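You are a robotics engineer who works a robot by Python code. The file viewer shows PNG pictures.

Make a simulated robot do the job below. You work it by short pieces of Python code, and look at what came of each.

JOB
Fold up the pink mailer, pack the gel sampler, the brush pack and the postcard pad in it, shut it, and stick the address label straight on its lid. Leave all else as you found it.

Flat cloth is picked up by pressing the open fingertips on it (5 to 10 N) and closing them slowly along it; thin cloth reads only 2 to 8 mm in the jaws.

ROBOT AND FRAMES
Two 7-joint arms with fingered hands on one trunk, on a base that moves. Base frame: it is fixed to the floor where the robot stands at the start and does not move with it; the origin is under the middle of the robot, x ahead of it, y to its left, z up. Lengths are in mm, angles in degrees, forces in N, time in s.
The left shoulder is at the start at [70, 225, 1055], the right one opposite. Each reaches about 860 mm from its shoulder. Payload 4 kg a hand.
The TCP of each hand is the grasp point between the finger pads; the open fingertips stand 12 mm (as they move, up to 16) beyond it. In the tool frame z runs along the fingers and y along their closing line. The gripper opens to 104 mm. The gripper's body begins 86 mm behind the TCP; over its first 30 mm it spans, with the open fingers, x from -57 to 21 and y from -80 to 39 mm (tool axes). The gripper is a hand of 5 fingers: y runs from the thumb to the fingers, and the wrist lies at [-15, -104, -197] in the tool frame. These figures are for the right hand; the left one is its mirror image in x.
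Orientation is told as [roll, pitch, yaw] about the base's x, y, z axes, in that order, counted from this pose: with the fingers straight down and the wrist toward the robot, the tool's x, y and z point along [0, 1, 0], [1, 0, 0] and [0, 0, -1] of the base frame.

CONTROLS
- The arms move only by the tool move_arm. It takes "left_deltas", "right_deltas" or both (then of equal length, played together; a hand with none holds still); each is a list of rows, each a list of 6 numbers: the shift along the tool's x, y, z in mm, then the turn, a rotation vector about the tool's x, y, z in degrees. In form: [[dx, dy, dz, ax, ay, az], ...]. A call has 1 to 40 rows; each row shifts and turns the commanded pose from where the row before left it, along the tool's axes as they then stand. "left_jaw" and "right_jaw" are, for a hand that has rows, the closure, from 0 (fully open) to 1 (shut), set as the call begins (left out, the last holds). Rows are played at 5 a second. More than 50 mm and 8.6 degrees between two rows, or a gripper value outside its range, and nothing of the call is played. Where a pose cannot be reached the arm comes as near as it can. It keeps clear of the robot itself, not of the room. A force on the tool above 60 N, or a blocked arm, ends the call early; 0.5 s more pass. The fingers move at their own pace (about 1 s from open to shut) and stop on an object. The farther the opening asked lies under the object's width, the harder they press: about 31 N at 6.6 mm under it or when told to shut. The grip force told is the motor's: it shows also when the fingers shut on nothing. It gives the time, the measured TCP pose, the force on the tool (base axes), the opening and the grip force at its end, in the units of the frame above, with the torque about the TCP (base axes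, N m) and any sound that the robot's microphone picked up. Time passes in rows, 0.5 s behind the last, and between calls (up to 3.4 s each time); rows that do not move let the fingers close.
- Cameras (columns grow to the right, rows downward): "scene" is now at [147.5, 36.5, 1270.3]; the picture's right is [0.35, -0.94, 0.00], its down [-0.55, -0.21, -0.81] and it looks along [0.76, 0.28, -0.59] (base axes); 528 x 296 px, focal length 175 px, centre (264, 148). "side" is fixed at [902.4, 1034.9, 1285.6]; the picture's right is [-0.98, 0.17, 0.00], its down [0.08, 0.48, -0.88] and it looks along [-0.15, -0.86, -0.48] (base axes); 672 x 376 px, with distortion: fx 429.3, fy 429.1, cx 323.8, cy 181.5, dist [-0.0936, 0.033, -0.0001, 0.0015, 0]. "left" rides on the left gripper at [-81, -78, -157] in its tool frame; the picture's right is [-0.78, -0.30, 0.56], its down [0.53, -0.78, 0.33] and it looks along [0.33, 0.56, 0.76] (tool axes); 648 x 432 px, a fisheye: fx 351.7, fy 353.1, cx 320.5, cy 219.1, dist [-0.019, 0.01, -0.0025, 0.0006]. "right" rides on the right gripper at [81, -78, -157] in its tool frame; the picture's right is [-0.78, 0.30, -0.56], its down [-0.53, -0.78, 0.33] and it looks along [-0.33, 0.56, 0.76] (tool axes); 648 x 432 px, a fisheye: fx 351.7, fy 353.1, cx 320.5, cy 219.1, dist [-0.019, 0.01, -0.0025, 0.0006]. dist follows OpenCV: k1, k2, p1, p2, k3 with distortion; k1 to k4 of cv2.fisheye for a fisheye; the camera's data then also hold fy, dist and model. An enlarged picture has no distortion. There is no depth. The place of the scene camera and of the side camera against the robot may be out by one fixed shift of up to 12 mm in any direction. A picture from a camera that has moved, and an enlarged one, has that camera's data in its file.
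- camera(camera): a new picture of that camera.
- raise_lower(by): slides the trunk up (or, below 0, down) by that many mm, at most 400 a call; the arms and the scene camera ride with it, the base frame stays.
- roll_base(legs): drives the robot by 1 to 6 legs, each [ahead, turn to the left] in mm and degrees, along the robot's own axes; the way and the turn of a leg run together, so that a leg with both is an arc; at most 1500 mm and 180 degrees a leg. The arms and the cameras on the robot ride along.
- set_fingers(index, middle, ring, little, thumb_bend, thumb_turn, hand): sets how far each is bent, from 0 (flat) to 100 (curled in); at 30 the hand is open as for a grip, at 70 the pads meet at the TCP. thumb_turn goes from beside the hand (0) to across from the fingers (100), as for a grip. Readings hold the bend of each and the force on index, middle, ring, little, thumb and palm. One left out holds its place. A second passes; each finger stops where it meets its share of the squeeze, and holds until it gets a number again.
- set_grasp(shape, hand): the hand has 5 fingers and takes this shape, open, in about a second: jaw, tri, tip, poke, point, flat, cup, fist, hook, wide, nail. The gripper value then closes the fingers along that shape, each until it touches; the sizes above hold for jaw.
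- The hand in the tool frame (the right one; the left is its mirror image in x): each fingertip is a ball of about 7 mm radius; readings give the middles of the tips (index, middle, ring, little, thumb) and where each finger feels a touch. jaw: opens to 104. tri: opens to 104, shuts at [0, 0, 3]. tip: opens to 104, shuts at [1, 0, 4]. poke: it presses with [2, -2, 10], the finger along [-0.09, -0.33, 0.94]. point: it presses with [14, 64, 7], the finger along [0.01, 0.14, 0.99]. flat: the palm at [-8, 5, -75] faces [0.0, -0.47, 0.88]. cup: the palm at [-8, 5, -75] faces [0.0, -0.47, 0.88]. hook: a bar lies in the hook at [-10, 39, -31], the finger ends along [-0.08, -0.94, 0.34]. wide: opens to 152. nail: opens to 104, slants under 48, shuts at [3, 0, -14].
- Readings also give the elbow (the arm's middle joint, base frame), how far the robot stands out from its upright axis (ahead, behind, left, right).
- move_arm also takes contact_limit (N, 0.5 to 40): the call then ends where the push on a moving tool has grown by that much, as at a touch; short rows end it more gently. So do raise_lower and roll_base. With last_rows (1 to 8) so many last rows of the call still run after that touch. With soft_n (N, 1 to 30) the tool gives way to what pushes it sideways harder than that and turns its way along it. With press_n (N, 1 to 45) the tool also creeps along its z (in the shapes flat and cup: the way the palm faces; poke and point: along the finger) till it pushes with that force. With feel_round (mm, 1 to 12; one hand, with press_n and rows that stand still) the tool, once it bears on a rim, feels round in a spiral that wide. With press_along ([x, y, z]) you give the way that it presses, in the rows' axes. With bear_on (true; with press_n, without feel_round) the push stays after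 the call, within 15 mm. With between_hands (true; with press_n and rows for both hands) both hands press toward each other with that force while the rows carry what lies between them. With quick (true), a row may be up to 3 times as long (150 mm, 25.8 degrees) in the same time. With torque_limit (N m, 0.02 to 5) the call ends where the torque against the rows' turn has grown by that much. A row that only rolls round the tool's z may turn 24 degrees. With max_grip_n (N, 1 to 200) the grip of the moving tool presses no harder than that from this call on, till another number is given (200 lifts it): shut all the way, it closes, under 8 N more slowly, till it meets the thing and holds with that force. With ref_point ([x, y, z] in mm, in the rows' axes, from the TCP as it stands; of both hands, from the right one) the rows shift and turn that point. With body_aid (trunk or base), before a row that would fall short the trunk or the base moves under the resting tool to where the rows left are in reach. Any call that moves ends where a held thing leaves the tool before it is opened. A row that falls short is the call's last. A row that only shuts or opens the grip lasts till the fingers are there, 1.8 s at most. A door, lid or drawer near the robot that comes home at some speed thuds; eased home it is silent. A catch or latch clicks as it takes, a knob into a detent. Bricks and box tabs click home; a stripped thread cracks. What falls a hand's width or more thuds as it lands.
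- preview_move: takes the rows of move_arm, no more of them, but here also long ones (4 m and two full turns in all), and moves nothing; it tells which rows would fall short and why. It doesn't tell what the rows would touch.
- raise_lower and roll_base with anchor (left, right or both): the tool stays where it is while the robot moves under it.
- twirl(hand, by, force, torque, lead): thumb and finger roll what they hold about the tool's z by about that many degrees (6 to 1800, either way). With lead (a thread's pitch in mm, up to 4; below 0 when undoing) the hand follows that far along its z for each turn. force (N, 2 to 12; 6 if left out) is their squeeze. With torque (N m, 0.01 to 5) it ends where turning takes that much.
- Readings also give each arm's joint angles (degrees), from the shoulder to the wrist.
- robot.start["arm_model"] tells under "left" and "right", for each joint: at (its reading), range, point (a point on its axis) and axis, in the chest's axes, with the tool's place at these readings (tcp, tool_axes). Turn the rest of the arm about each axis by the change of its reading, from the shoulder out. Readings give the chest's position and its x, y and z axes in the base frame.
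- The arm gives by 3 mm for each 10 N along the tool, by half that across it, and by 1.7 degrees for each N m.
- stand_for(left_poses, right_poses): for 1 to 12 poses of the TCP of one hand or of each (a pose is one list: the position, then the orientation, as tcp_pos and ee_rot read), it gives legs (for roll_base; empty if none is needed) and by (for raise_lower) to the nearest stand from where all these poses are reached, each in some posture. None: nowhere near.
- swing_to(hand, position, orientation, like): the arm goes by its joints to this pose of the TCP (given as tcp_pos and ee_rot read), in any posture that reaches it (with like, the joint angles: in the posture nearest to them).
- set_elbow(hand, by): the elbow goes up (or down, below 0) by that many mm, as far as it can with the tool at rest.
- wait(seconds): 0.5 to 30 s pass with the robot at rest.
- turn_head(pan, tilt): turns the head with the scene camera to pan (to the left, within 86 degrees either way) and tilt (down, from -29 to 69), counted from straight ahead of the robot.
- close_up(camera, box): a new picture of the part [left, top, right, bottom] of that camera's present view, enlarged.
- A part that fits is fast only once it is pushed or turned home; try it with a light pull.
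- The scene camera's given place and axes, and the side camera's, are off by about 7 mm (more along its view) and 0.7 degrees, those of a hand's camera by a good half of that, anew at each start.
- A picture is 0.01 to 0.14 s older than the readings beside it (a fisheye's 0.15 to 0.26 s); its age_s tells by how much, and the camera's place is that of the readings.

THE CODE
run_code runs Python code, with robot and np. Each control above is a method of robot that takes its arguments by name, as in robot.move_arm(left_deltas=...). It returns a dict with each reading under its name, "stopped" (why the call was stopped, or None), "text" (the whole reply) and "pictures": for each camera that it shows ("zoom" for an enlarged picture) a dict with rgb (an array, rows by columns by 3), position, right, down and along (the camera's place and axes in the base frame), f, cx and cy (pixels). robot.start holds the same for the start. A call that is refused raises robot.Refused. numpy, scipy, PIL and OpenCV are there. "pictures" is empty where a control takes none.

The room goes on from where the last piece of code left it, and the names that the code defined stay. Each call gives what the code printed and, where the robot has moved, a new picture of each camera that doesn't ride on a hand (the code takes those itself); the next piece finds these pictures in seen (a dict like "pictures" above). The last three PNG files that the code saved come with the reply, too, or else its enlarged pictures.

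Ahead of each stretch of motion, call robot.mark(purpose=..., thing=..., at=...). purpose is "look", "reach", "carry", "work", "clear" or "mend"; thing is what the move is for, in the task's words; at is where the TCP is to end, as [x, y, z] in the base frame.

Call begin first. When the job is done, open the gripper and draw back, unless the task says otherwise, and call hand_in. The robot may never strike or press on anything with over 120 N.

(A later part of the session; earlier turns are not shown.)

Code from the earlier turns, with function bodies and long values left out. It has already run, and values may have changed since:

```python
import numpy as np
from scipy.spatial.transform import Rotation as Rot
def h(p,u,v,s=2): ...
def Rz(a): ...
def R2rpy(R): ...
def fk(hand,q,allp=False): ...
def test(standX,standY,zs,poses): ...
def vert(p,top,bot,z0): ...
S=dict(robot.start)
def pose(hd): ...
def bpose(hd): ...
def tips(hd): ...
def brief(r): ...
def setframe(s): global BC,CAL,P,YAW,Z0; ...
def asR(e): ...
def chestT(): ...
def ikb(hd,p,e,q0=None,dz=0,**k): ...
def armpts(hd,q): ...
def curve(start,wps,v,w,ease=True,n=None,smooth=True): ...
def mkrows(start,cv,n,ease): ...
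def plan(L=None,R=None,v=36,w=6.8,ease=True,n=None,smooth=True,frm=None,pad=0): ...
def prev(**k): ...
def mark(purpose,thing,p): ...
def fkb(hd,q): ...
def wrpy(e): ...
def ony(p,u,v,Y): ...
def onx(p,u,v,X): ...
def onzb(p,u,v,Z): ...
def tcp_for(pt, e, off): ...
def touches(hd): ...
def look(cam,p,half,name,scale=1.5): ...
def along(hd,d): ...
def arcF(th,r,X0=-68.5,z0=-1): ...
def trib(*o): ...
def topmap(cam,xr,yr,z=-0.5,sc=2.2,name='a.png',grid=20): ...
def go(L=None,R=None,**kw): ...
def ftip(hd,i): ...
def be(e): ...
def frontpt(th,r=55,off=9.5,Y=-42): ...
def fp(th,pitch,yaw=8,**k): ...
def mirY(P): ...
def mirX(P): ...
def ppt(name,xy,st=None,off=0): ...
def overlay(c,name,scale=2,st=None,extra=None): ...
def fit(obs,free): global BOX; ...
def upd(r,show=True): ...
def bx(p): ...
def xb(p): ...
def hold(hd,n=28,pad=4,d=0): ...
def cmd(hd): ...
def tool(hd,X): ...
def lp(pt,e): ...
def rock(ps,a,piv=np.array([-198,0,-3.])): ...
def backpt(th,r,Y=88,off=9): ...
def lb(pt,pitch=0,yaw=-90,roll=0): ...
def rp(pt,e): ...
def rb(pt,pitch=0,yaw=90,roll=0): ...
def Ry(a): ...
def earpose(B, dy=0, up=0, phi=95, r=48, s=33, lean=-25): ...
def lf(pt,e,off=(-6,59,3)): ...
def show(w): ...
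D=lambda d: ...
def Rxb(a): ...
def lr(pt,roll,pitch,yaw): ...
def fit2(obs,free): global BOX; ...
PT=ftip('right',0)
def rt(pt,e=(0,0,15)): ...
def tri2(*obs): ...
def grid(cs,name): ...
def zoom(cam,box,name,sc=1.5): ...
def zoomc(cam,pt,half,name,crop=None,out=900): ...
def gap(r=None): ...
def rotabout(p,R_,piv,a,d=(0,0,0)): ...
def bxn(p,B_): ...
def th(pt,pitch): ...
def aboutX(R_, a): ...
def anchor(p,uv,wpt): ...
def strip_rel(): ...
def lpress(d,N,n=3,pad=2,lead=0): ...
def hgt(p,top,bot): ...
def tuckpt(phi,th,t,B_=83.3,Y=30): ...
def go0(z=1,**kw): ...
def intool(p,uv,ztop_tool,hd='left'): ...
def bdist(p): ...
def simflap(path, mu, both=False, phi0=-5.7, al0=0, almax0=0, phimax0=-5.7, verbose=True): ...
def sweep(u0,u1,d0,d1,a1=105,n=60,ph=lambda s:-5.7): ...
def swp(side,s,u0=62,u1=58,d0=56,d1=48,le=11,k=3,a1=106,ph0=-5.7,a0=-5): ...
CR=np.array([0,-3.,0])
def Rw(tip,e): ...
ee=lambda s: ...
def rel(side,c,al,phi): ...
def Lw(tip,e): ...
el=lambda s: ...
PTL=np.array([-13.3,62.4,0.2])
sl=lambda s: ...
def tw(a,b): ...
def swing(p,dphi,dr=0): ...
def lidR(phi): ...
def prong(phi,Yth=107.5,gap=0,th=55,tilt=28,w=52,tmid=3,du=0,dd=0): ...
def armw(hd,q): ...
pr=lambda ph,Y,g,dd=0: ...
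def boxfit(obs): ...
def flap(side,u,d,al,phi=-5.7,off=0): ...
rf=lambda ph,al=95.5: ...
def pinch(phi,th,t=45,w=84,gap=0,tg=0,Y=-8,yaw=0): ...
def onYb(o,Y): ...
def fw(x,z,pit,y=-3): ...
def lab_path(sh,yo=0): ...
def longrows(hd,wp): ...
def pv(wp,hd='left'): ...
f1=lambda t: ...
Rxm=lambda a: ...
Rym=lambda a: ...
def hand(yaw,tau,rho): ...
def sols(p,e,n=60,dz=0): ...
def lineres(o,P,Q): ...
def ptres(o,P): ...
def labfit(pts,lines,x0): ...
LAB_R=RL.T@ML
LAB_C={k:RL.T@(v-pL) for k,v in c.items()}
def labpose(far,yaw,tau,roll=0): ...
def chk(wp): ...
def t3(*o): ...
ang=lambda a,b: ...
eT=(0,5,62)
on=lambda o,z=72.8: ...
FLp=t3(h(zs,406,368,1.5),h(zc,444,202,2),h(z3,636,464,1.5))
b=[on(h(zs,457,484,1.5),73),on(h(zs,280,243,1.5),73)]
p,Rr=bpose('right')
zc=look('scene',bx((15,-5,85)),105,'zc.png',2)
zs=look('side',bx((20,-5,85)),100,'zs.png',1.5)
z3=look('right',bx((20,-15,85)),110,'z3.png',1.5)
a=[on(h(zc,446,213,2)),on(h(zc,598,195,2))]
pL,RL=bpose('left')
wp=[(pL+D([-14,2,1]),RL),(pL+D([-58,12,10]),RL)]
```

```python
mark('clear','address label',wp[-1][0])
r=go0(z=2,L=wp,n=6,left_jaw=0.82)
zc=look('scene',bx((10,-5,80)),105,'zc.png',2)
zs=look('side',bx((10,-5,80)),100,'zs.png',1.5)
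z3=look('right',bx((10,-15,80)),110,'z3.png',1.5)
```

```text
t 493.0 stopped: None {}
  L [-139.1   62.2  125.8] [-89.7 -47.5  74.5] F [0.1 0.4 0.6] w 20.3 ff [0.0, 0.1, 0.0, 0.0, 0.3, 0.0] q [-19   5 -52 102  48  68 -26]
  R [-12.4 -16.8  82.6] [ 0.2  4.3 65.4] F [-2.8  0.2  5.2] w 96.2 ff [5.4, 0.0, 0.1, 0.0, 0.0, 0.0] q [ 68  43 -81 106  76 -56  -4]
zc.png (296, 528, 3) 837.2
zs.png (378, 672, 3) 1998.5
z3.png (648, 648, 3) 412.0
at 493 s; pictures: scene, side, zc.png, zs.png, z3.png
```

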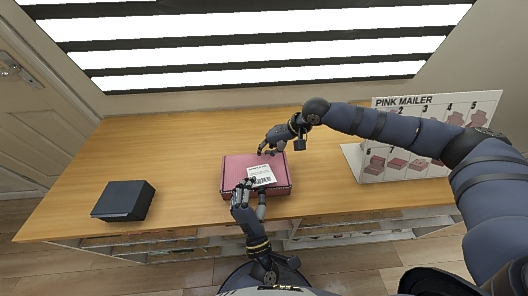

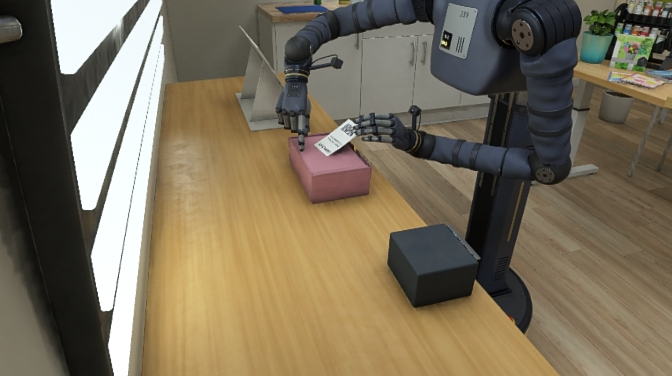

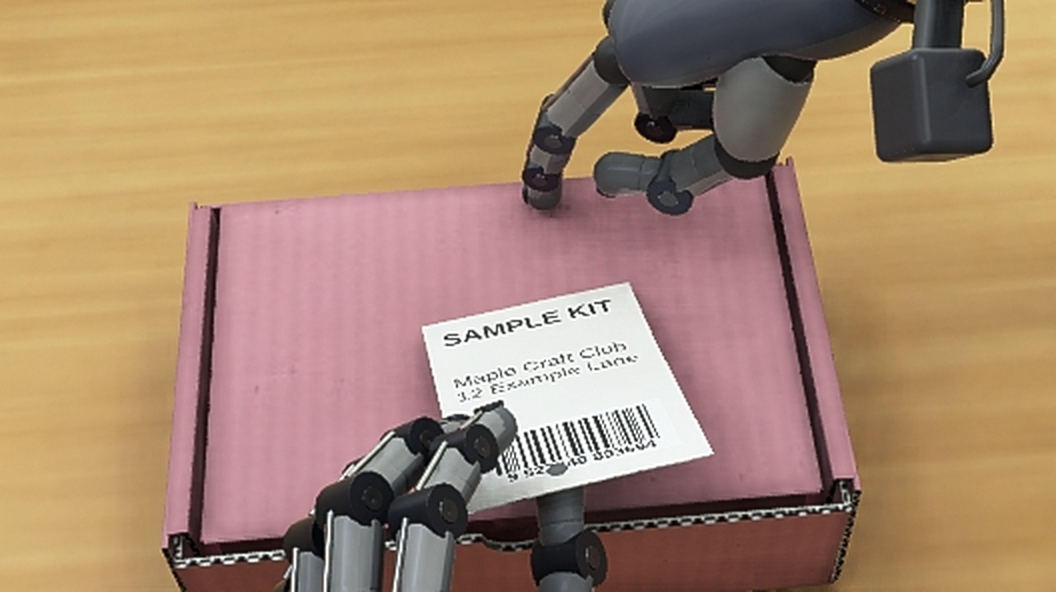

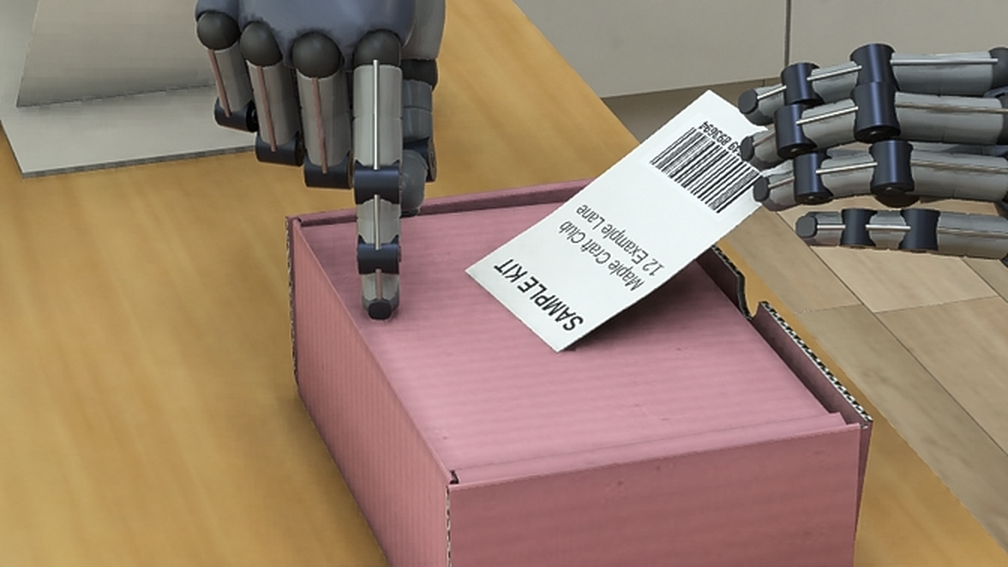

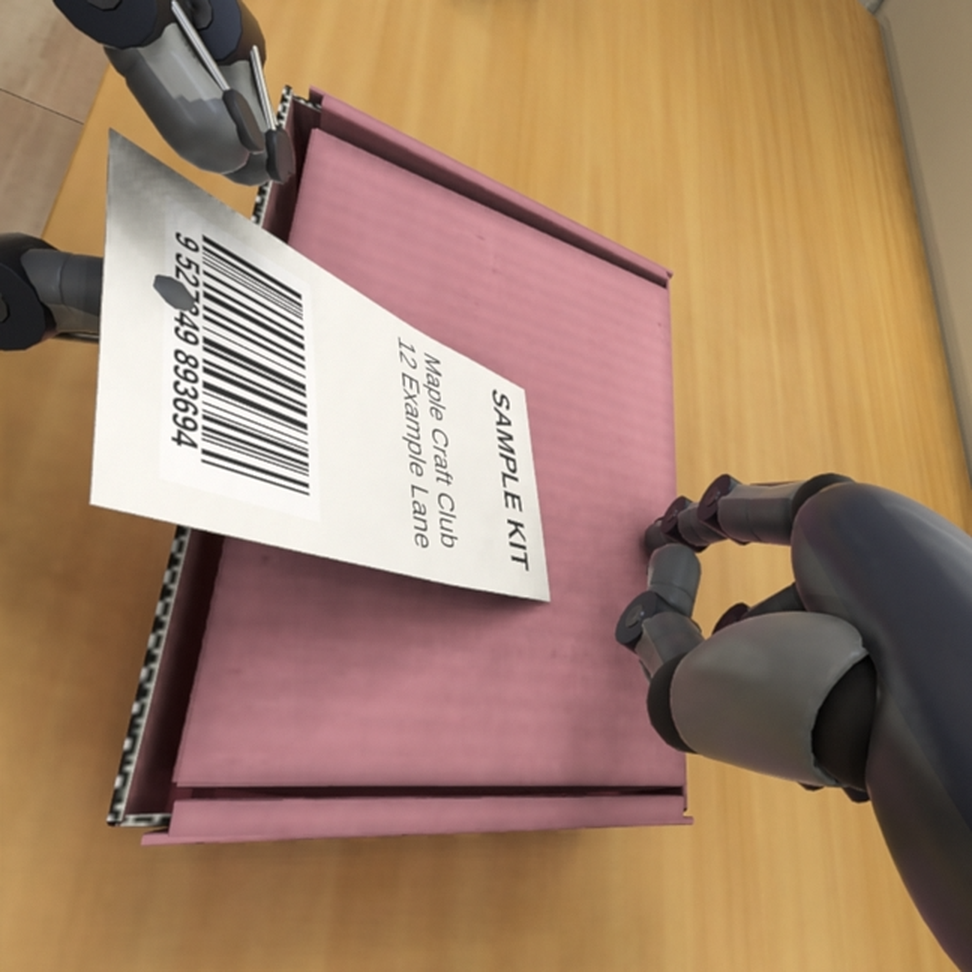

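```python
zc=look('scene',bx((-20,10,80)),130,'zc.png',2)
zs=look('side',bx((-30,0,90)),110,'zs.png',1.5)
zl=look('left',bx((-30,-10,90)),110,'zl.png',1.5)
print(xb(tips('left')).round(1)); print(xb(tips('right')).round(1)); print(S['text'][:1500] if 'text' in S else S.keys())
```

```text
zc.png (296, 528, 3) 657.4
zs.png (378, 672, 3) 1824.1
zl.png (648, 648, 3) 565.0
[[-79.   10.5 141. ]
 [-74.6  20.2 130.1]
 [-75.1  34.2 118.8]
 [-81.7  50.6 111.2]
 [-85.7  -7.8 112.6]]
[[  53.7  -20.3   78.9]
 [  45.8  -89.1  139.7]
 [  58.4  -97.   145.5]
 [  68.4 -102.9  151. ]
 [  37.5  -44.   107.4]]
time: 0.0
left_tcp_pos: [414.3, 450.2, 1034.3]
left_ee_rot: [0.0, 0.0, 0.0]
left_contact_force: [-0.1, 0.2, 0.8]
left_wrist_torque: [-0.02, 0.02, 0.0]
left_width: 103.5
left_grasp_force: 0.1
left_shape: jaw
left_bend: [30.0, 30.0, 30.0, 30.0, 30.0, 97.0]
left_finger forces: [0.1, 0.0, 0.1, 0.1, 0.0, 0.0]
left_fingertips: [[-6.0, 58.0, 3.2], [10.7, 59.6, 3.6], [27.8, 59.5, 0.5], [43.1, 56.7, -18.6], [0.3, -58.9, 1.9]]
left_joint angles: [19.8, 80.1, 23.7, 114.2, 83.9, -99.5, 20.3]
left_elbow: [103.1, 554.5, 1015.5]
right_tcp_pos: [505.4, 58.2, 1055.5]
right_ee_rot: [-0.1, 0.1, -0.1]
right_contact_force: [-0.5, -0.2, 0.3]
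right_wrist_torque: [-0.01, -0.02, -0.05]
right_width: 103.7
right_grasp_force: 0.1
right_shape: jaw
right_bend: [30.0, 30.0, 30.0, 30.0, 30.0, 97.0]
right_finger forces: [0.0, 0.0, 0.0, 0.0, 0.0, 0.0]
right_fingertips: [[5.4, 59.1, 2.6], [-10.9, 59.5, 4.6], [-28.2, 58.2, -0.7], [-42.9, 56.9, -18.9], [0.2, -59.4, 2.3]]
right_joint angles: [111.4, 8.9, -78.8, 92.9, -105.1, 99.2, -98.8]
right_elbow: [374.6, -256.5, 1178.6]
trunk travel left (down, up): [-550.0, 390.0]
robot x, y, heading: [4.5, -2.4, -0.2]
stands out: [582.0, 270.0, 620.0, 317.0]
chest position: [-0.4, 0.3, 1055.5]
chest axes: [[1.0, 0.0, -0.0002], [0.0, 1.0, -0.0002], [0.0002, 0.0002, 1.0]]
head pan, tilt: [20.4, 36.0]
at 493 s; pictures: zc.png, zs.png, zl.png
```

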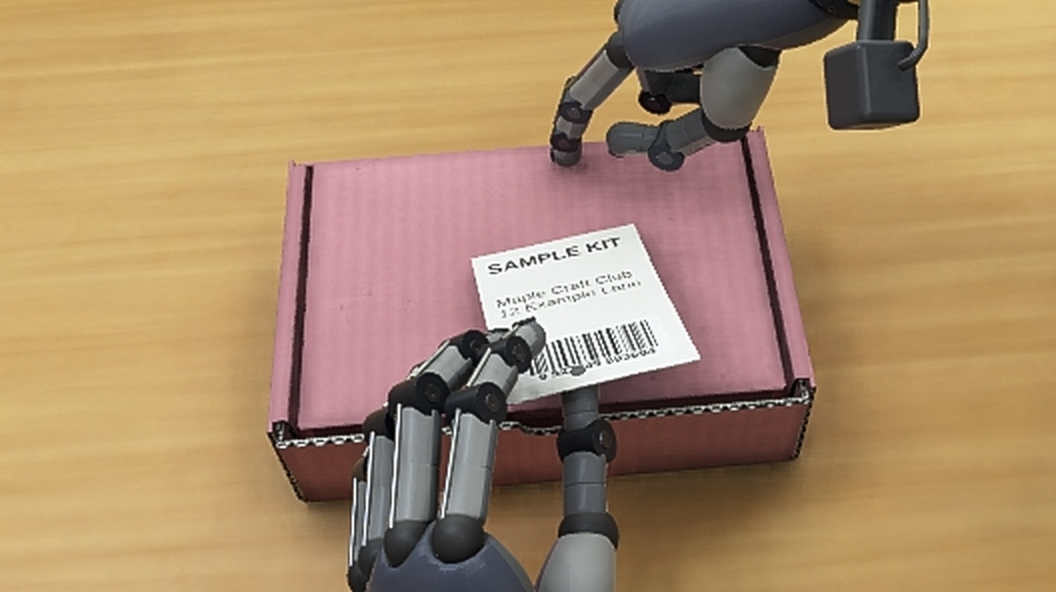

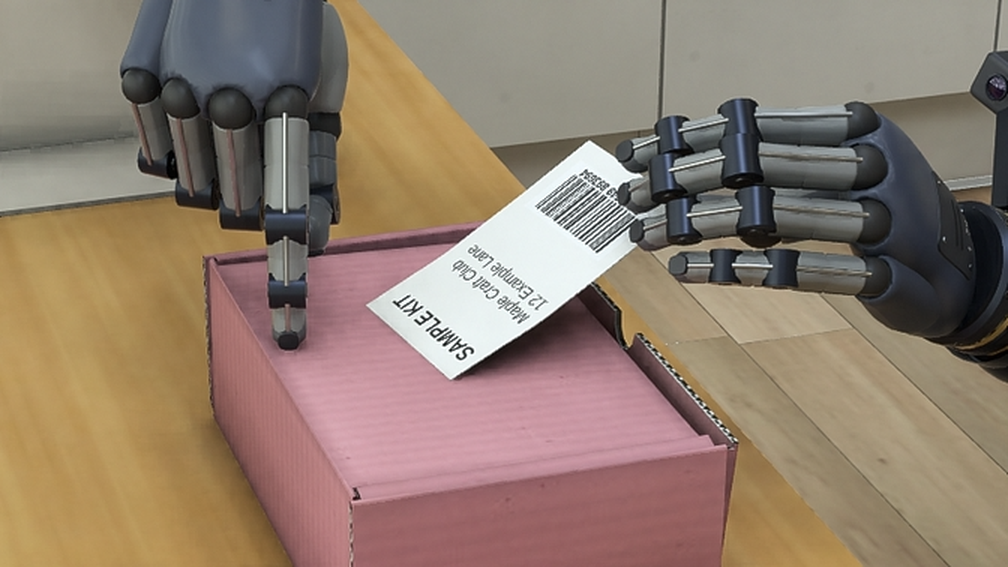

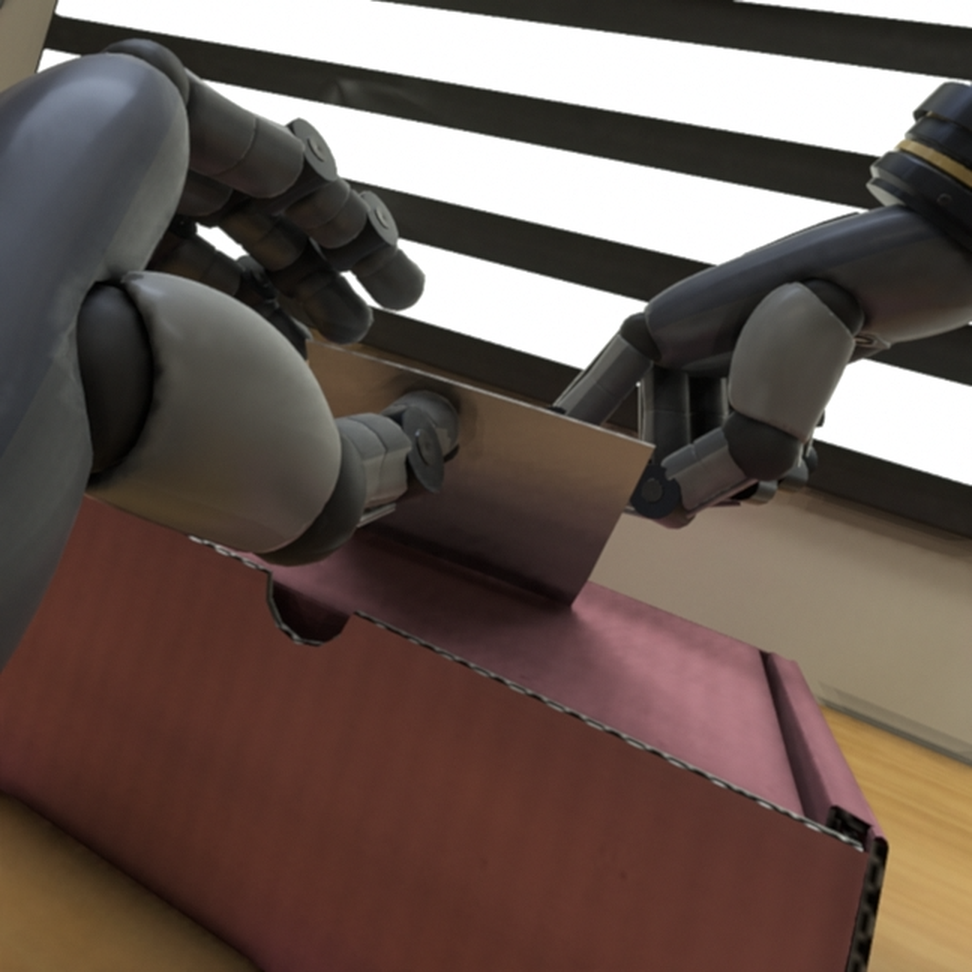

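```python
for k in S:
    if k.startswith('left') or k.startswith('right'): print(k,S[k])
z1=look('scene',bx((-83,-8,118)),35,'z1.png',2)
z2=look('left',bx((-83,-8,116)),35,'z2.png',1.5)
z3=look('right',bx((-45,-10,98)),85,'z3.png',1.5)
```

```text
left_tcp_pos [655.8, 64.1, 889.1]
left_ee_rot [-89.7, -47.5, 82.3]
left_contact_force [0.0, 0.4, 0.6]
left_wrist_torque [0.03, -0.04, -0.01]
left_width 20.3
left_grasp_force 0.1
left_shape jaw
left_bend [63.0, 63.0, 63.0, 63.0, 62.0, 100.0]
left_finger forces [0.0, 0.1, 0.0, 0.0, 0.3, 0.0]
left_fingertips [[-4.6, 16.4, 3.2], [10.6, 15.5, 4.4], [27.9, 16.0, -0.4], [43.0, 19.5, -11.8], [0.2, -17.7, 2.7]]
left_joint angles [-18.9, 4.6, -52.2, 102.2, 48.2, 68.3, -26.2]
left_elbow [236.0, 250.3, 837.6]
right_tcp_pos [792.1, 3.0, 845.9]
right_ee_rot [0.2, 4.3, 73.2]
right_contact_force [-2.8, -0.2, 5.2]
right_wrist_torque [0.37, -0.06, 0.14]
right_width 96.2
right_grasp_force 0.2
right_shape point
right_bend [29.0, 100.0, 100.0, 100.0, 99.0, 87.0]
right_finger forces [5.4, 0.0, 0.1, 0.0, 0.0, 0.0]
right_fingertips [[14.3, 61.5, -0.8], [-10.4, -7.5, -56.7], [-25.2, -9.2, -62.5], [-36.8, -10.2, -67.9], [17.7, 30.9, -27.1]]
right_joint angles [68.2, 42.6, -81.0, 105.6, 75.6, -55.9, -4.5]
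right_elbow [654.9, -372.6, 1061.3]
left joints allow a turn about the tool's z of [170.0, -50.0]
right joints allow a turn about the tool's z of [160.0, -170.0]
left_mean force [0.96, 0.35, -1.41]
left_still pressing with 12
right_mean force [-0.12, -0.86, 4.36]
right_still pressing with 6
right hand out of reach, approached as far as the arm can row 3 (row 3: joint 4 at its end (1 is at the shoulder); short by 11.0 mm and 1.0 degrees)
left_touch [None, None, None, None, [-2.3, -13.3, 5.8]]
right_touch [[11.7, 67.4, 4.4], None, None, None, None]
z1.png (296, 528, 3) 2173.9
z2.png (648, 648, 3) 1578.2
z3.png (648, 648, 3) 365.9
at 493 s; pictures: z1.png, z2.png, z3.png
```

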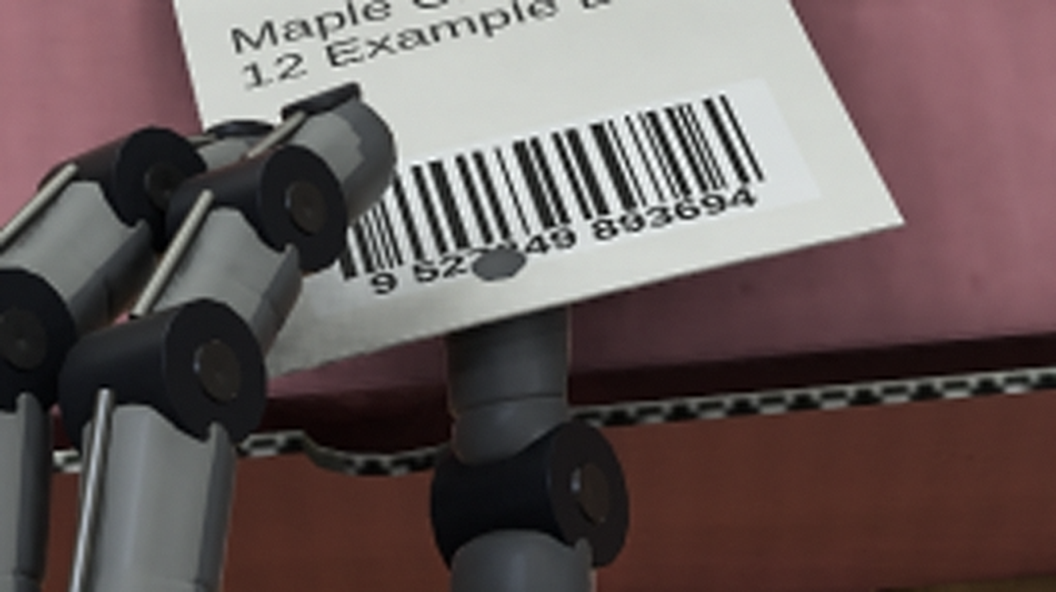

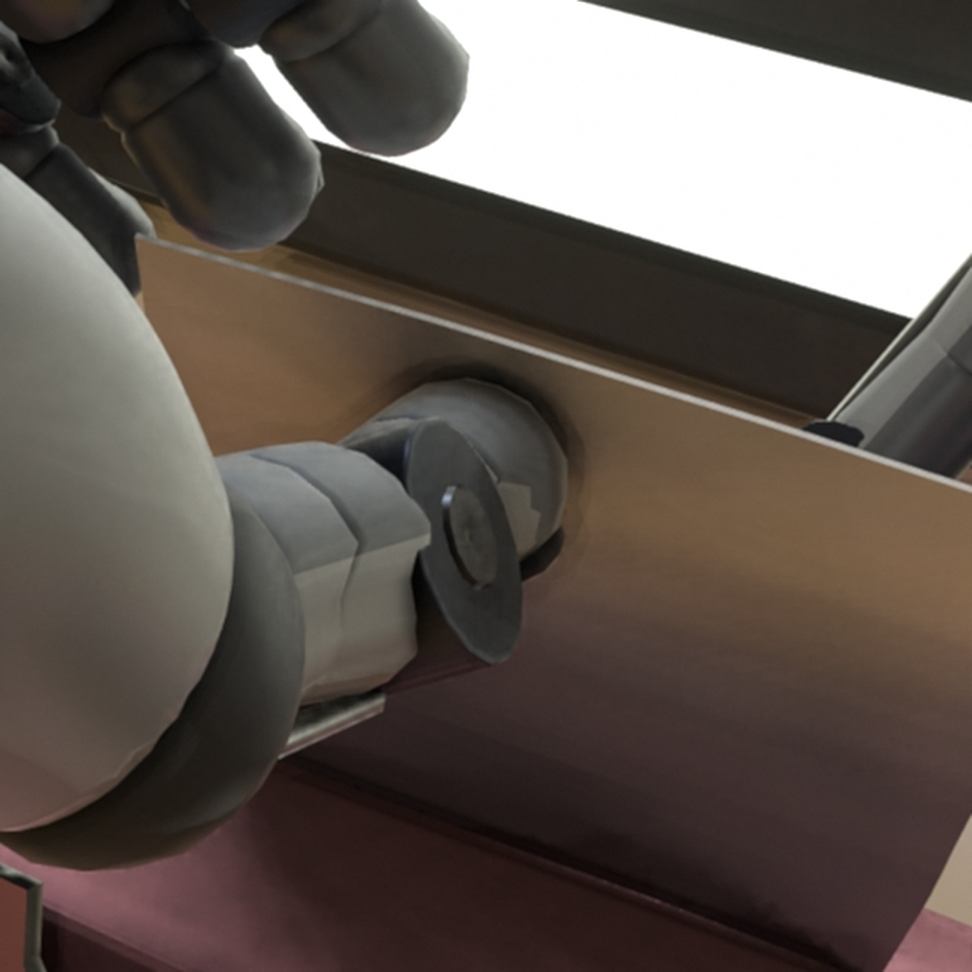

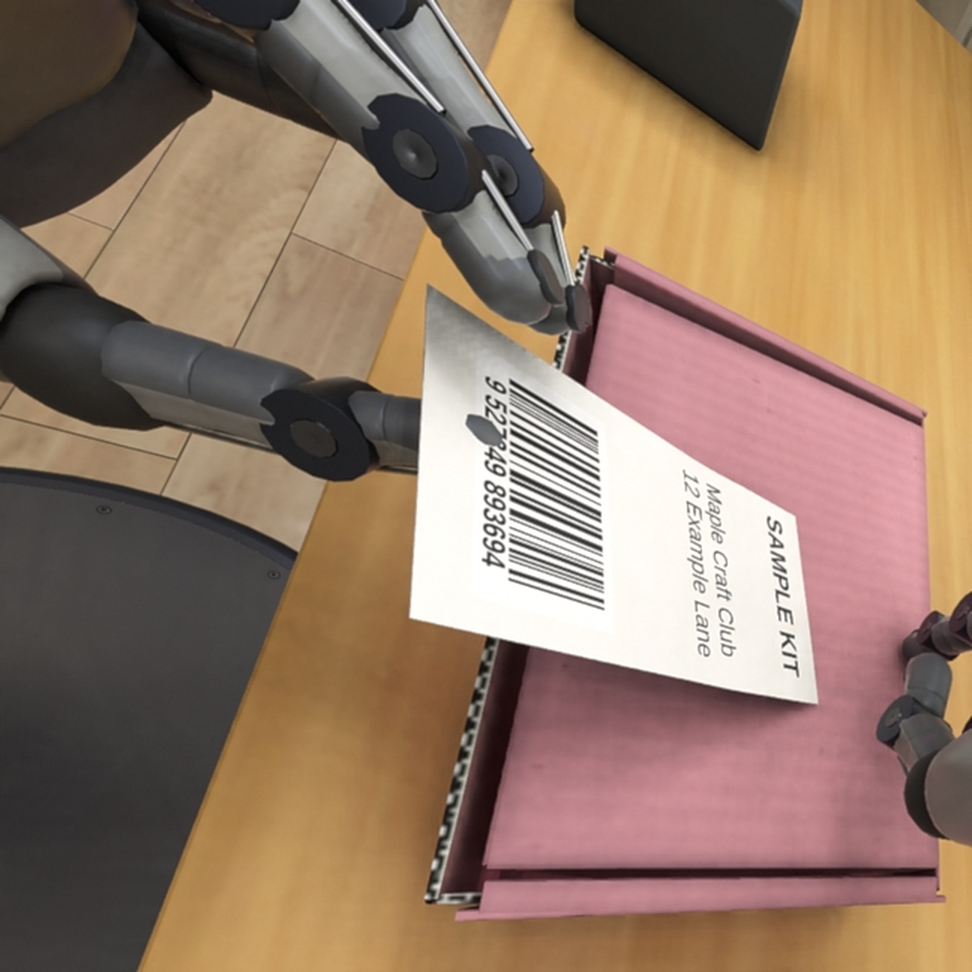

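```python
print(LAB_R.round(3)); print({k:np.round(v,1) for k,v in LAB_C.items()})
c0=sum(LAB_C.values())/4
for nm,t in dict(thumb=[0.2,-7.5,3],idx=[-5,7,4],mid=[10.6,7,4]).items():
    print(nm,'in label frame at pinch',((np.array(t)-c0)@LAB_R).round(1))
pts=[('FL',h(zc,471,257,2)),('FR',h(zc,635,224,2)),('NR',h(zc,699,359,2)),('FL',h(zs,452,380,1.5)),('FR',h(zs,367,305,1.5)),('NR',h(zs,589,140,1.5)),
     ('FL',h(z3,796,515,1.5)),('FR',h(z3,818,703,1.5)),('NR',h(z3,410,618,1.5)),('NL',h(z3,428,284,1.5)),('NR',h(zl,655,446,1.5)),('FR',h(zl,571,605,1.5)),('NL',h(z2,138,235,1.5))]
x,C=labfit(pts,[],[-40,-20,95,0,28,8]); print({k:v.round(1) for k,v in C.items()})
M=Rot.from_euler('xyz',x[3:6],degrees=True).as_matrix()
print('thumb in label frame',((xb(tips('left'))[4]-x[:3])@M).round(1))
for nm,o in dict(spot=(h(z1,498,264,2),h(z3,483,430,1.5))).items(): p,res=tw(*o); print(nm,p,res,((p-x[:3])@M).round(1))
for k in ['FL','FR','NR']:
    oo=[o for kk,o in pts if kk==k]; print(k,t3(*oo))
```

```text
[[ 0.58  0.66 -0.49]
 [-0.12  0.66  0.74]
 [ 0.81 -0.37  0.46]]
{'FR': array([ 27.3, -42.7, 104.3]), 'FL': array([77.1,  7.4, 76.3]), 'NR': array([-37.5, -29.1,  13.5]), 'NL': array([ 12.3,  21. , -14.6])}
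thumb in label frame at pinch [-45.5   4.8  -7.2]
idx in label frame at pinch [-49.5  10.6   6.6]
mid in label frame at pinch [-40.5  20.8  -1.1]
label [-95.   50.2  97.8  -0.7  27.6   9.5] rms 1.44
{'FR': array([-39.3,  21. ,  72.2]), 'FL': array([-52.3,  95.8,  71.4]), 'NR': array([-137.6,    4.5,  124.2]), 'NL': array([-150.6,   79.4,  123.5])}
thumb in label frame [ -7.3 -58.8  12.2]
spot [-82.2  -6.5 120.8] [2.5, 2.5] [ -7.8 -58.2  21.2]
FL (array([ 4.86, 33.78, 71.08]), [3.8, 1.2, 2.9])
FR (array([ 12.52, -42.1 ,  72.12]), [3.1, 1.6, 3.0, 1.4])
NR (array([-86.1 , -52.63, 124.77]), [2.9, 1.7, 1.8, 1.6])
at 493 s; pictures: none, as the robot has not moved
```

```python
print('thumb in label frame',((tips('left')[4]-x[:3])@M).round(1))
p,res=tri2(h(z1,498,264,2),h(z3,483,430,1.5)); print('spot',p.round(1),((p-x[:3])@M).round(1))
pl,Rl=bpose('left'); print('label axes in tool',(Rl.T@M).round(3)); print('rel rot',np.degrees(Rot.from_matrix(LAB_R.T@(Rl.T@M)).as_rotvec()).round(1))
za=look('scene',bx((0,0,50)),125,'za.png',2)
zb=look('side',bx((0,0,40)),120,'zb.png',1.5)
z4=look('right',bx((0,0,60)),150,'z4.png',1.5)
```

```text
thumb in label frame [-46.    7.4  -7.2]
spot [-136.2   51.6  120.8] [-46.5   8.2   1.7]
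label axes in tool [[ 0.58  0.68 -0.45]
 [-0.09  0.6   0.79]
 [ 0.81 -0.42  0.41]]
rel rot [-4.4 -1.2  1.5]
za.png (296, 528, 3) 726.7
zb.png (378, 672, 3) 1691.2
z4.png (648, 648, 3) 284.4
at 493 s; pictures: za.png, zb.png, z4.png
```

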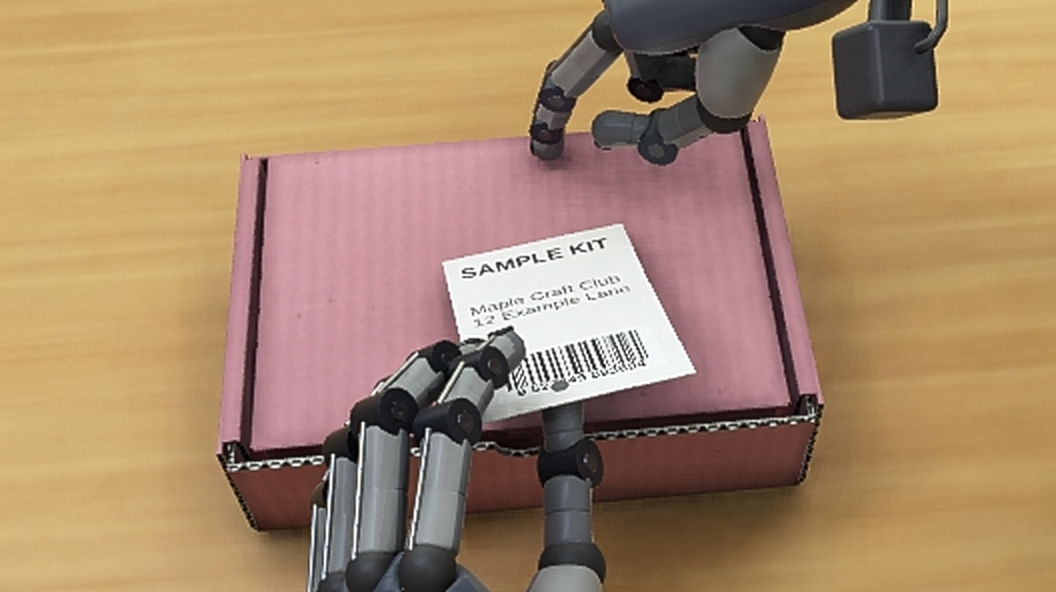

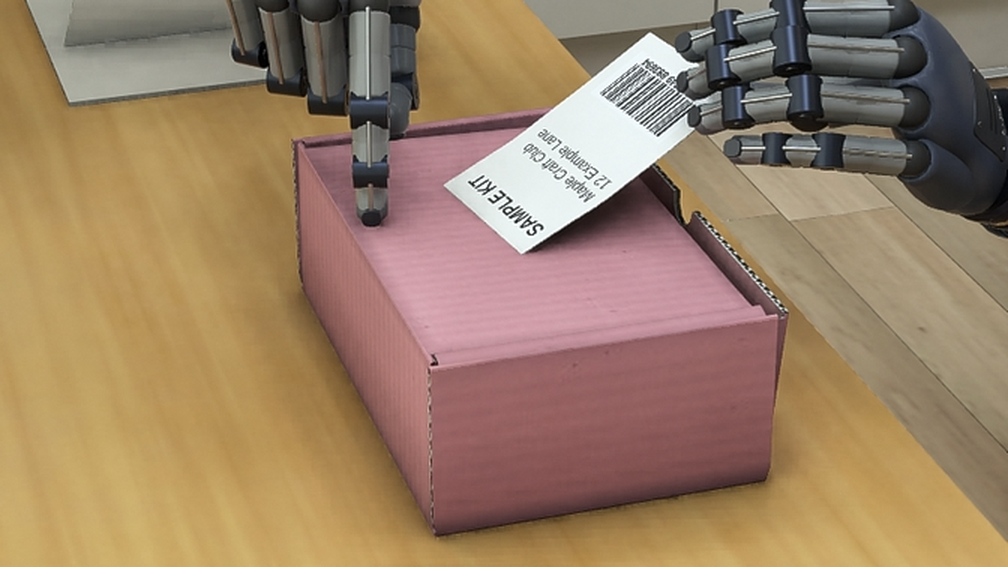

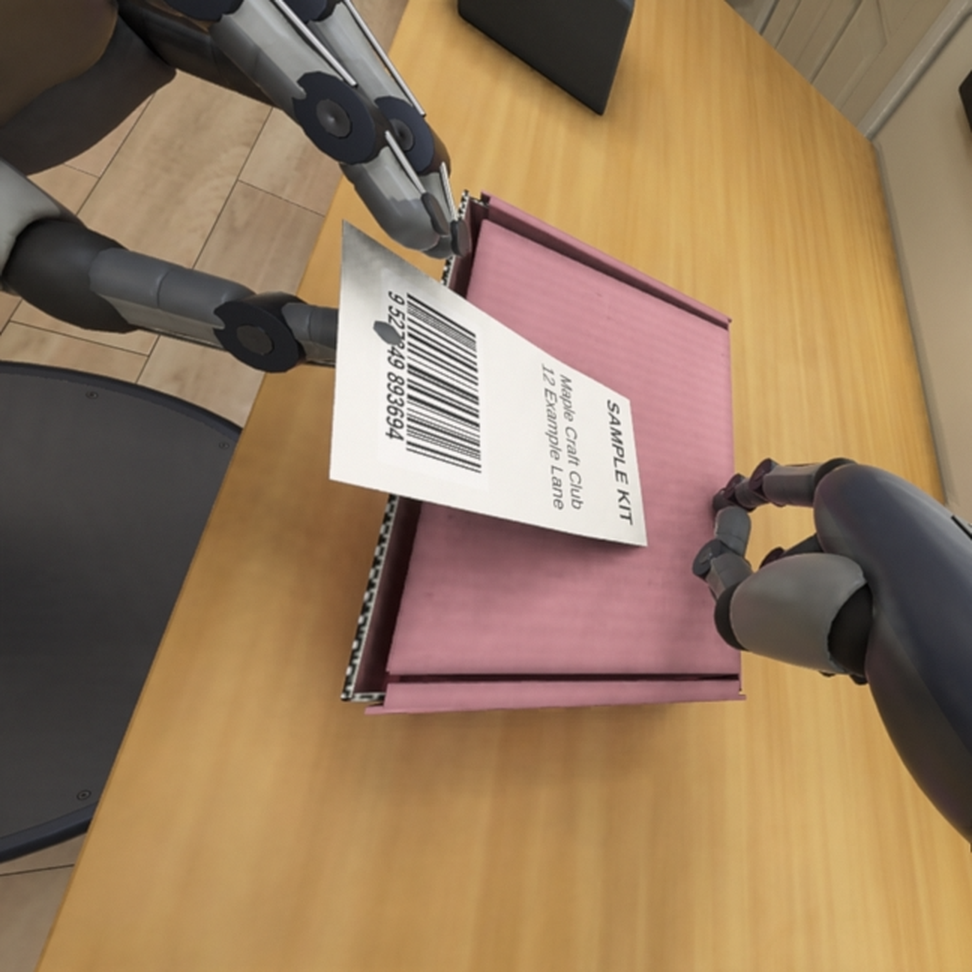

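```python
obs=dict(RL=[h(za,268,157,2),h(z4,728,329,1.5),h(zb,437,355,1.5)],RR=[h(za,741,125,2),h(z4,739,674,1.5),h(zb,305,149,1.5)],
 FL=[h(za,251,450,2),h(z4,483,219,1.5),h(zb,752,305,1.5)],FR=[h(za,788,407,2),h(z4,387,675,1.5)])
P={}
for k,o in obs.items():
    p,res=t3(*o); P[k]=p; print(k,p.round(1),res,[on(oo,72.8 if k[0]=='R' else 70.5).round(1)[:2].tolist() for oo in o])
print(ang(P['RL'],P['RR']),ang(P['FL'],P['FR']))
for i in range(2):
    q={k:on(o[i],72.8 if k[0]=='R' else 70.5) for k,o in obs.items()}
    print(i,ang(q['RL'],q['RR']),ang(q['FL'],q['FR']),(sum(q.values())/4).round(1))
b=boxfit([('FL',h(za,262,531,2)),('FR',h(za,800,484,2))]); b=boxfit([('RL',h(zb,436,535,1.5)),('FL',h(zb,769,481,1.5)),('RR',h(zb,302,288,1.5))])
print('label far', on(h(za,443,262,2),72).round(1),on(h(za,623,223,2),72).round(1),on(h(z4,629,399,1.5),72).round(1),on(h(z4,647,545,1.5),72).round(1))
```

```text
RL [ 66.8 104.8  71.9] [3.9, 2.0, 2.1] [[70.9, 104.1], [63.7, 102.0], [66.3, 109.2]]
RR [  58.1 -100.    71. ] [2.6, 2.7, 0.3] [[59.8, -100.8], [53.7, -99.3], [59.4, -95.5]]
FL [-65.3 108.5  69.6] [2.5, 2.8, 1.1] [[-63.9, 110.3], [-67.4, 104.5], [-64.0, 109.0]]
FR [-75.9 -92.4  73.2] [1.1, 1.1] [[-74.2, -92.0], [-76.5, -93.2]]
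-2.4420536771095716 -3.0080012570211268
0 -3.1100750791975083 -2.900307105590626 [-1.9  5.4 71.6]
1 -2.8335254432383543 -2.629530214757676 [-6.7  3.5 71.6]
box [-55.   66.6   0.4] [ 0.  -0.6 -0.   0.6]
box [-58.8  69.4   0.2] [ 0.2 -0.3  0.8 -1.6 -1.   2. ]
label far [ 7.8 33.3 72. ] [ 16.6 -42.2  72. ] [ 1.  31.6 72. ] [  9.4 -41.7  72. ]
at 493 s; pictures: none, as the robot has not moved
```

```python
for nm,o in dict(ip=(h(za,589,465,2),h(z4,254,340,1.5),h(zl,425,435,1.5)),mcp=(h(za,570,574,2),h(z4,48,272,1.5),h(zl,300,495,1.5))).items():
    p,res=tri2(*o); print(nm,'now',xb(p).round(1),res,'tool',((p-pl)@Rl).round(1),'at laying',xb(p+[56,-10,-10]).round(1))
print(PT,PTL,CR)
```

```text
ip now [-107.9  -13.9  113.6] [2.6, 2.2, 0.9] tool [ -9.8 -25.7 -16.4] at laying [-52.5 -26.8 103.6]
mcp now [-141.9   -4.4  103.4] [4.5, 3.3, 2.7] tool [ -4.1 -34.3 -51.7] at laying [-86.5 -17.3  93.4]
[14.5 62.4 -0.1] [-13.3  62.4   0.2] [ 0. -3.  0.]
at 493 s; pictures: none, as the robot has not moved
```

```python
cen=bx((-4.1,5.2,0)); BOX=np.array([cen[0],cen[1],0.15]); print(BOX)
pl,Rl=bpose('left')
LR=Rl.T@M; SP=np.array([-46.2,7.8,0.]); SPT=Rl.T@(x[:3]+M@SP-pl); print(SPT.round(1))
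def spotpose(sp,tau,yaw=0,roll=0):
    Mm=Rz(BOX[2]+yaw)@Rym(tau)@Rxm(roll); Rh=Mm@LR.T; return (bx(sp)-Rh@SPT,Rh)
LZ=72.
w1=spotpose((56-102.4*np.cos(np.radians(27)),-4.2,LZ+102.4*np.sin(np.radians(27))+5),27)
w2=spotpose((-37.3,-4.2,LZ+36),39); w3=spotpose((-38.2,-4.2,LZ+21),45)
q=None
for w in (w1,w2,w3):
    o=ikb('left',*w,q0=q); q=o[0] if isinstance(o,tuple) else o; print(w[0].round(1),R2rpy(w[1]).round(1),o)
    T=lambda v:xb(w[0]+w[1]@np.array(v,float)).round(0)
    print('  tips',[T(t).tolist() for t in S['left_fingertips']],'ip',T([-4,-25.7,-16.4]),'mcp',T([-4.1,-34.3,-51.7]),'cam',T([-81,-78,-157]),'wrist',T([15,-104,-197]))
print(chk([w1,w2,w3]))
for tip in [(38,-12,105),(38,-12,79),(3,-8,79)]:
    w=Rw(tip,eT); T=lambda v:xb(w[0]+w[1]@np.array(v,float)).round(0)
    print(tip,'thumb',T(S['right_fingertips'][4]),'cam',T([81,-78,-157]),'wrist',T([-15,-104,-197]),ikb('right',*w))
print(xb(tips('right'))[0])
```

```text
[-58.87  67.38   0.15]
[ -2.9 -11.7   5.3]
[-94.7  74.4 130.3] [-90.1 -48.3  65.2] (array([-12.56,  11.5 , -48.94, 105.1 ,  54.4 ,  57.54, -20.7 ]), np.float64(0.001188207105208181), np.float64(0.0006794416816786112))
  tips [[-30.0, 13.0, 146.0], [-24.0, 22.0, 135.0], [-23.0, 36.0, 124.0], [-27.0, 53.0, 116.0], [-38.0, -5.0, 117.0]] ip [-59.  -4. 114.] mcp [-94.   6. 107.] cam [-226.  -28.  126.] wrist [-239.   38.   42.]
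[-95.4  74.4 114.8] [-75.4 -42.2  54.6] (array([-18.48,   8.79, -45.44, 111.68,  65.26,  48.13, -32.08]), np.float64(0.0024864669628891552), np.float64(0.0016708229133910982))
  tips [[-27.0, 13.0, 128.0], [-24.0, 22.0, 117.0], [-25.0, 36.0, 106.0], [-31.0, 53.0, 99.0], [-42.0, -5.0, 102.0]] ip [-63.  -4. 103.] mcp [-98.   6. 104.] cam [-223.  -28.  150.] wrist [-253.   38.   71.]
[-95.6  74.4  99.6] [-69.1 -38.5  50.6] (array([-21.11,   6.81, -43.37, 113.37,  71.25,  44.28, -38.05]), np.float64(0.0012826729363077103), np.float64(0.0009040520802947949))
  tips [[-26.0, 13.0, 112.0], [-24.0, 22.0, 100.0], [-26.0, 36.0, 89.0], [-33.0, 53.0, 84.0], [-43.0, -5.0, 88.0]] ip [-64.  -4.  91.] mcp [-99.   6.  96.] cam [-219.  -28.  154.] wrist [-257.   38.   79.]
(4, 'every row is in reach')
(38, -12, 105) thumb [ 22. -39. 135.] cam [-80. -95. 274.] wrist [  -6. -160.  316.] (array([ 70.35,  43.38, -80.2 , 112.62,  72.19, -60.02,   6.18]), np.float64(0.0016191105608332947), np.float64(0.0008968886124300988))
(38, -12, 79) thumb [ 22. -39. 109.] cam [-80. -95. 248.] wrist [  -6. -160.  290.] (array([ 67.62,  43.03, -81.38, 111.28,  69.52, -57.63,   5.52]), np.float64(0.001614527363263959), np.float64(0.0009905005620332564))
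(3, -8, 79) thumb [-13. -35. 109.] cam [-115.  -91.  248.] wrist [ -41. -156.  290.] (array([ 65.83,  44.81, -81.42, 118.46,  64.91, -58.98,  11.52]), np.float64(0.0028845391333949997), np.float64(0.0016914112673053463))
[ 58.98 -22.55  78.85]
at 493 s; pictures: scene, side
```

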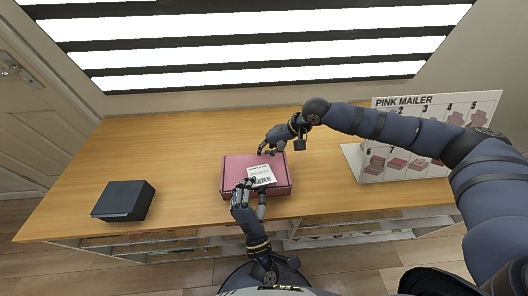

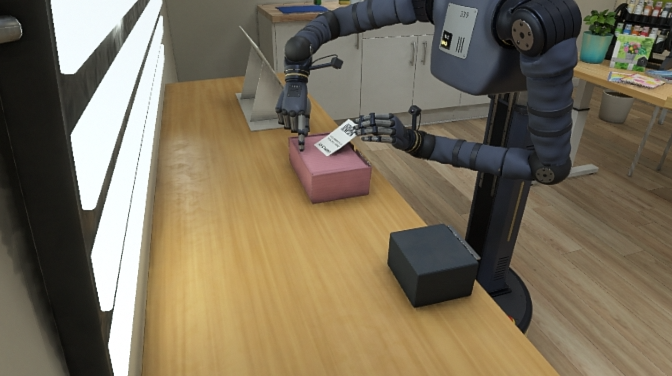

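```python
for v in [(52,25,-75),(50,40,-45),(46,32,-25),(58,-10,-90),(58,10,-75)]:
    print(v,[xb(w[0]+w[1]@np.array(v,float)).round(0).tolist() for w in (w1,w3)])
mark('mend','address label',w1[0])
wm=spotpose((-62,-11,LZ+53),27,yaw=5)
r=go(L=[wm,w1],R=[Rw((58,-18,100),eT),Rw((40,-10,112),eT)],n=7,frm={'right':cmd('right')},pad=1)
za=look('scene',bx((0,0,70)),95,'za.png',2)
zb=look('side',bx((0,0,80)),95,'zb.png',1.5)
z4=look('right',bx((0,0,75)),120,'z4.png',1.5)
```

```text
(52, 25, -75) [[-80.0, 89.0, 114.0], [-84.0, 89.0, 98.0]]
(50, 40, -45) [[-49.0, 84.0, 127.0], [-51.0, 84.0, 101.0]]
(46, 32, -25) [[-35.0, 68.0, 124.0], [-38.0, 68.0, 93.0]]
(58, -10, -90) [[-102.0, 78.0, 84.0], [-114.0, 78.0, 76.0]]
(58, 10, -75) [[-83.0, 84.0, 99.0], [-91.0, 84.0, 84.0]]
t 495.8 stopped: None {}
  L [-95.5  74.  129. ] [-90.2 -48.   65.2] F [-0.2 -0.9  0.3] w 20.9 ff [0.0, 0.0, 0.0, 0.0, 0.4, 0.0] q [-13  11 -49 105  54  57 -20]
  R [-35.2  -7.7 116.2] [-0.5  5.7 61.7] F [0.7 0.1 0.8] w 0.1 ff [0.1, 0.0, 0.1, 0.0, 0.0, 0.1] q [ 71  43 -80 113  72 -62   8]
  >> ["left joints allow a turn about the tool's z of: [300.0, -70.0]", "right joints allow a turn about the tool's z of: [150.0, -180.0]"]
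za.png (296, 528, 3) 925.6
zb.png (378, 672, 3) 2095.6
z4.png (648, 648, 3) 442.6
at 496 s; pictures: scene, side, za.png, zb.png, z4.png
```

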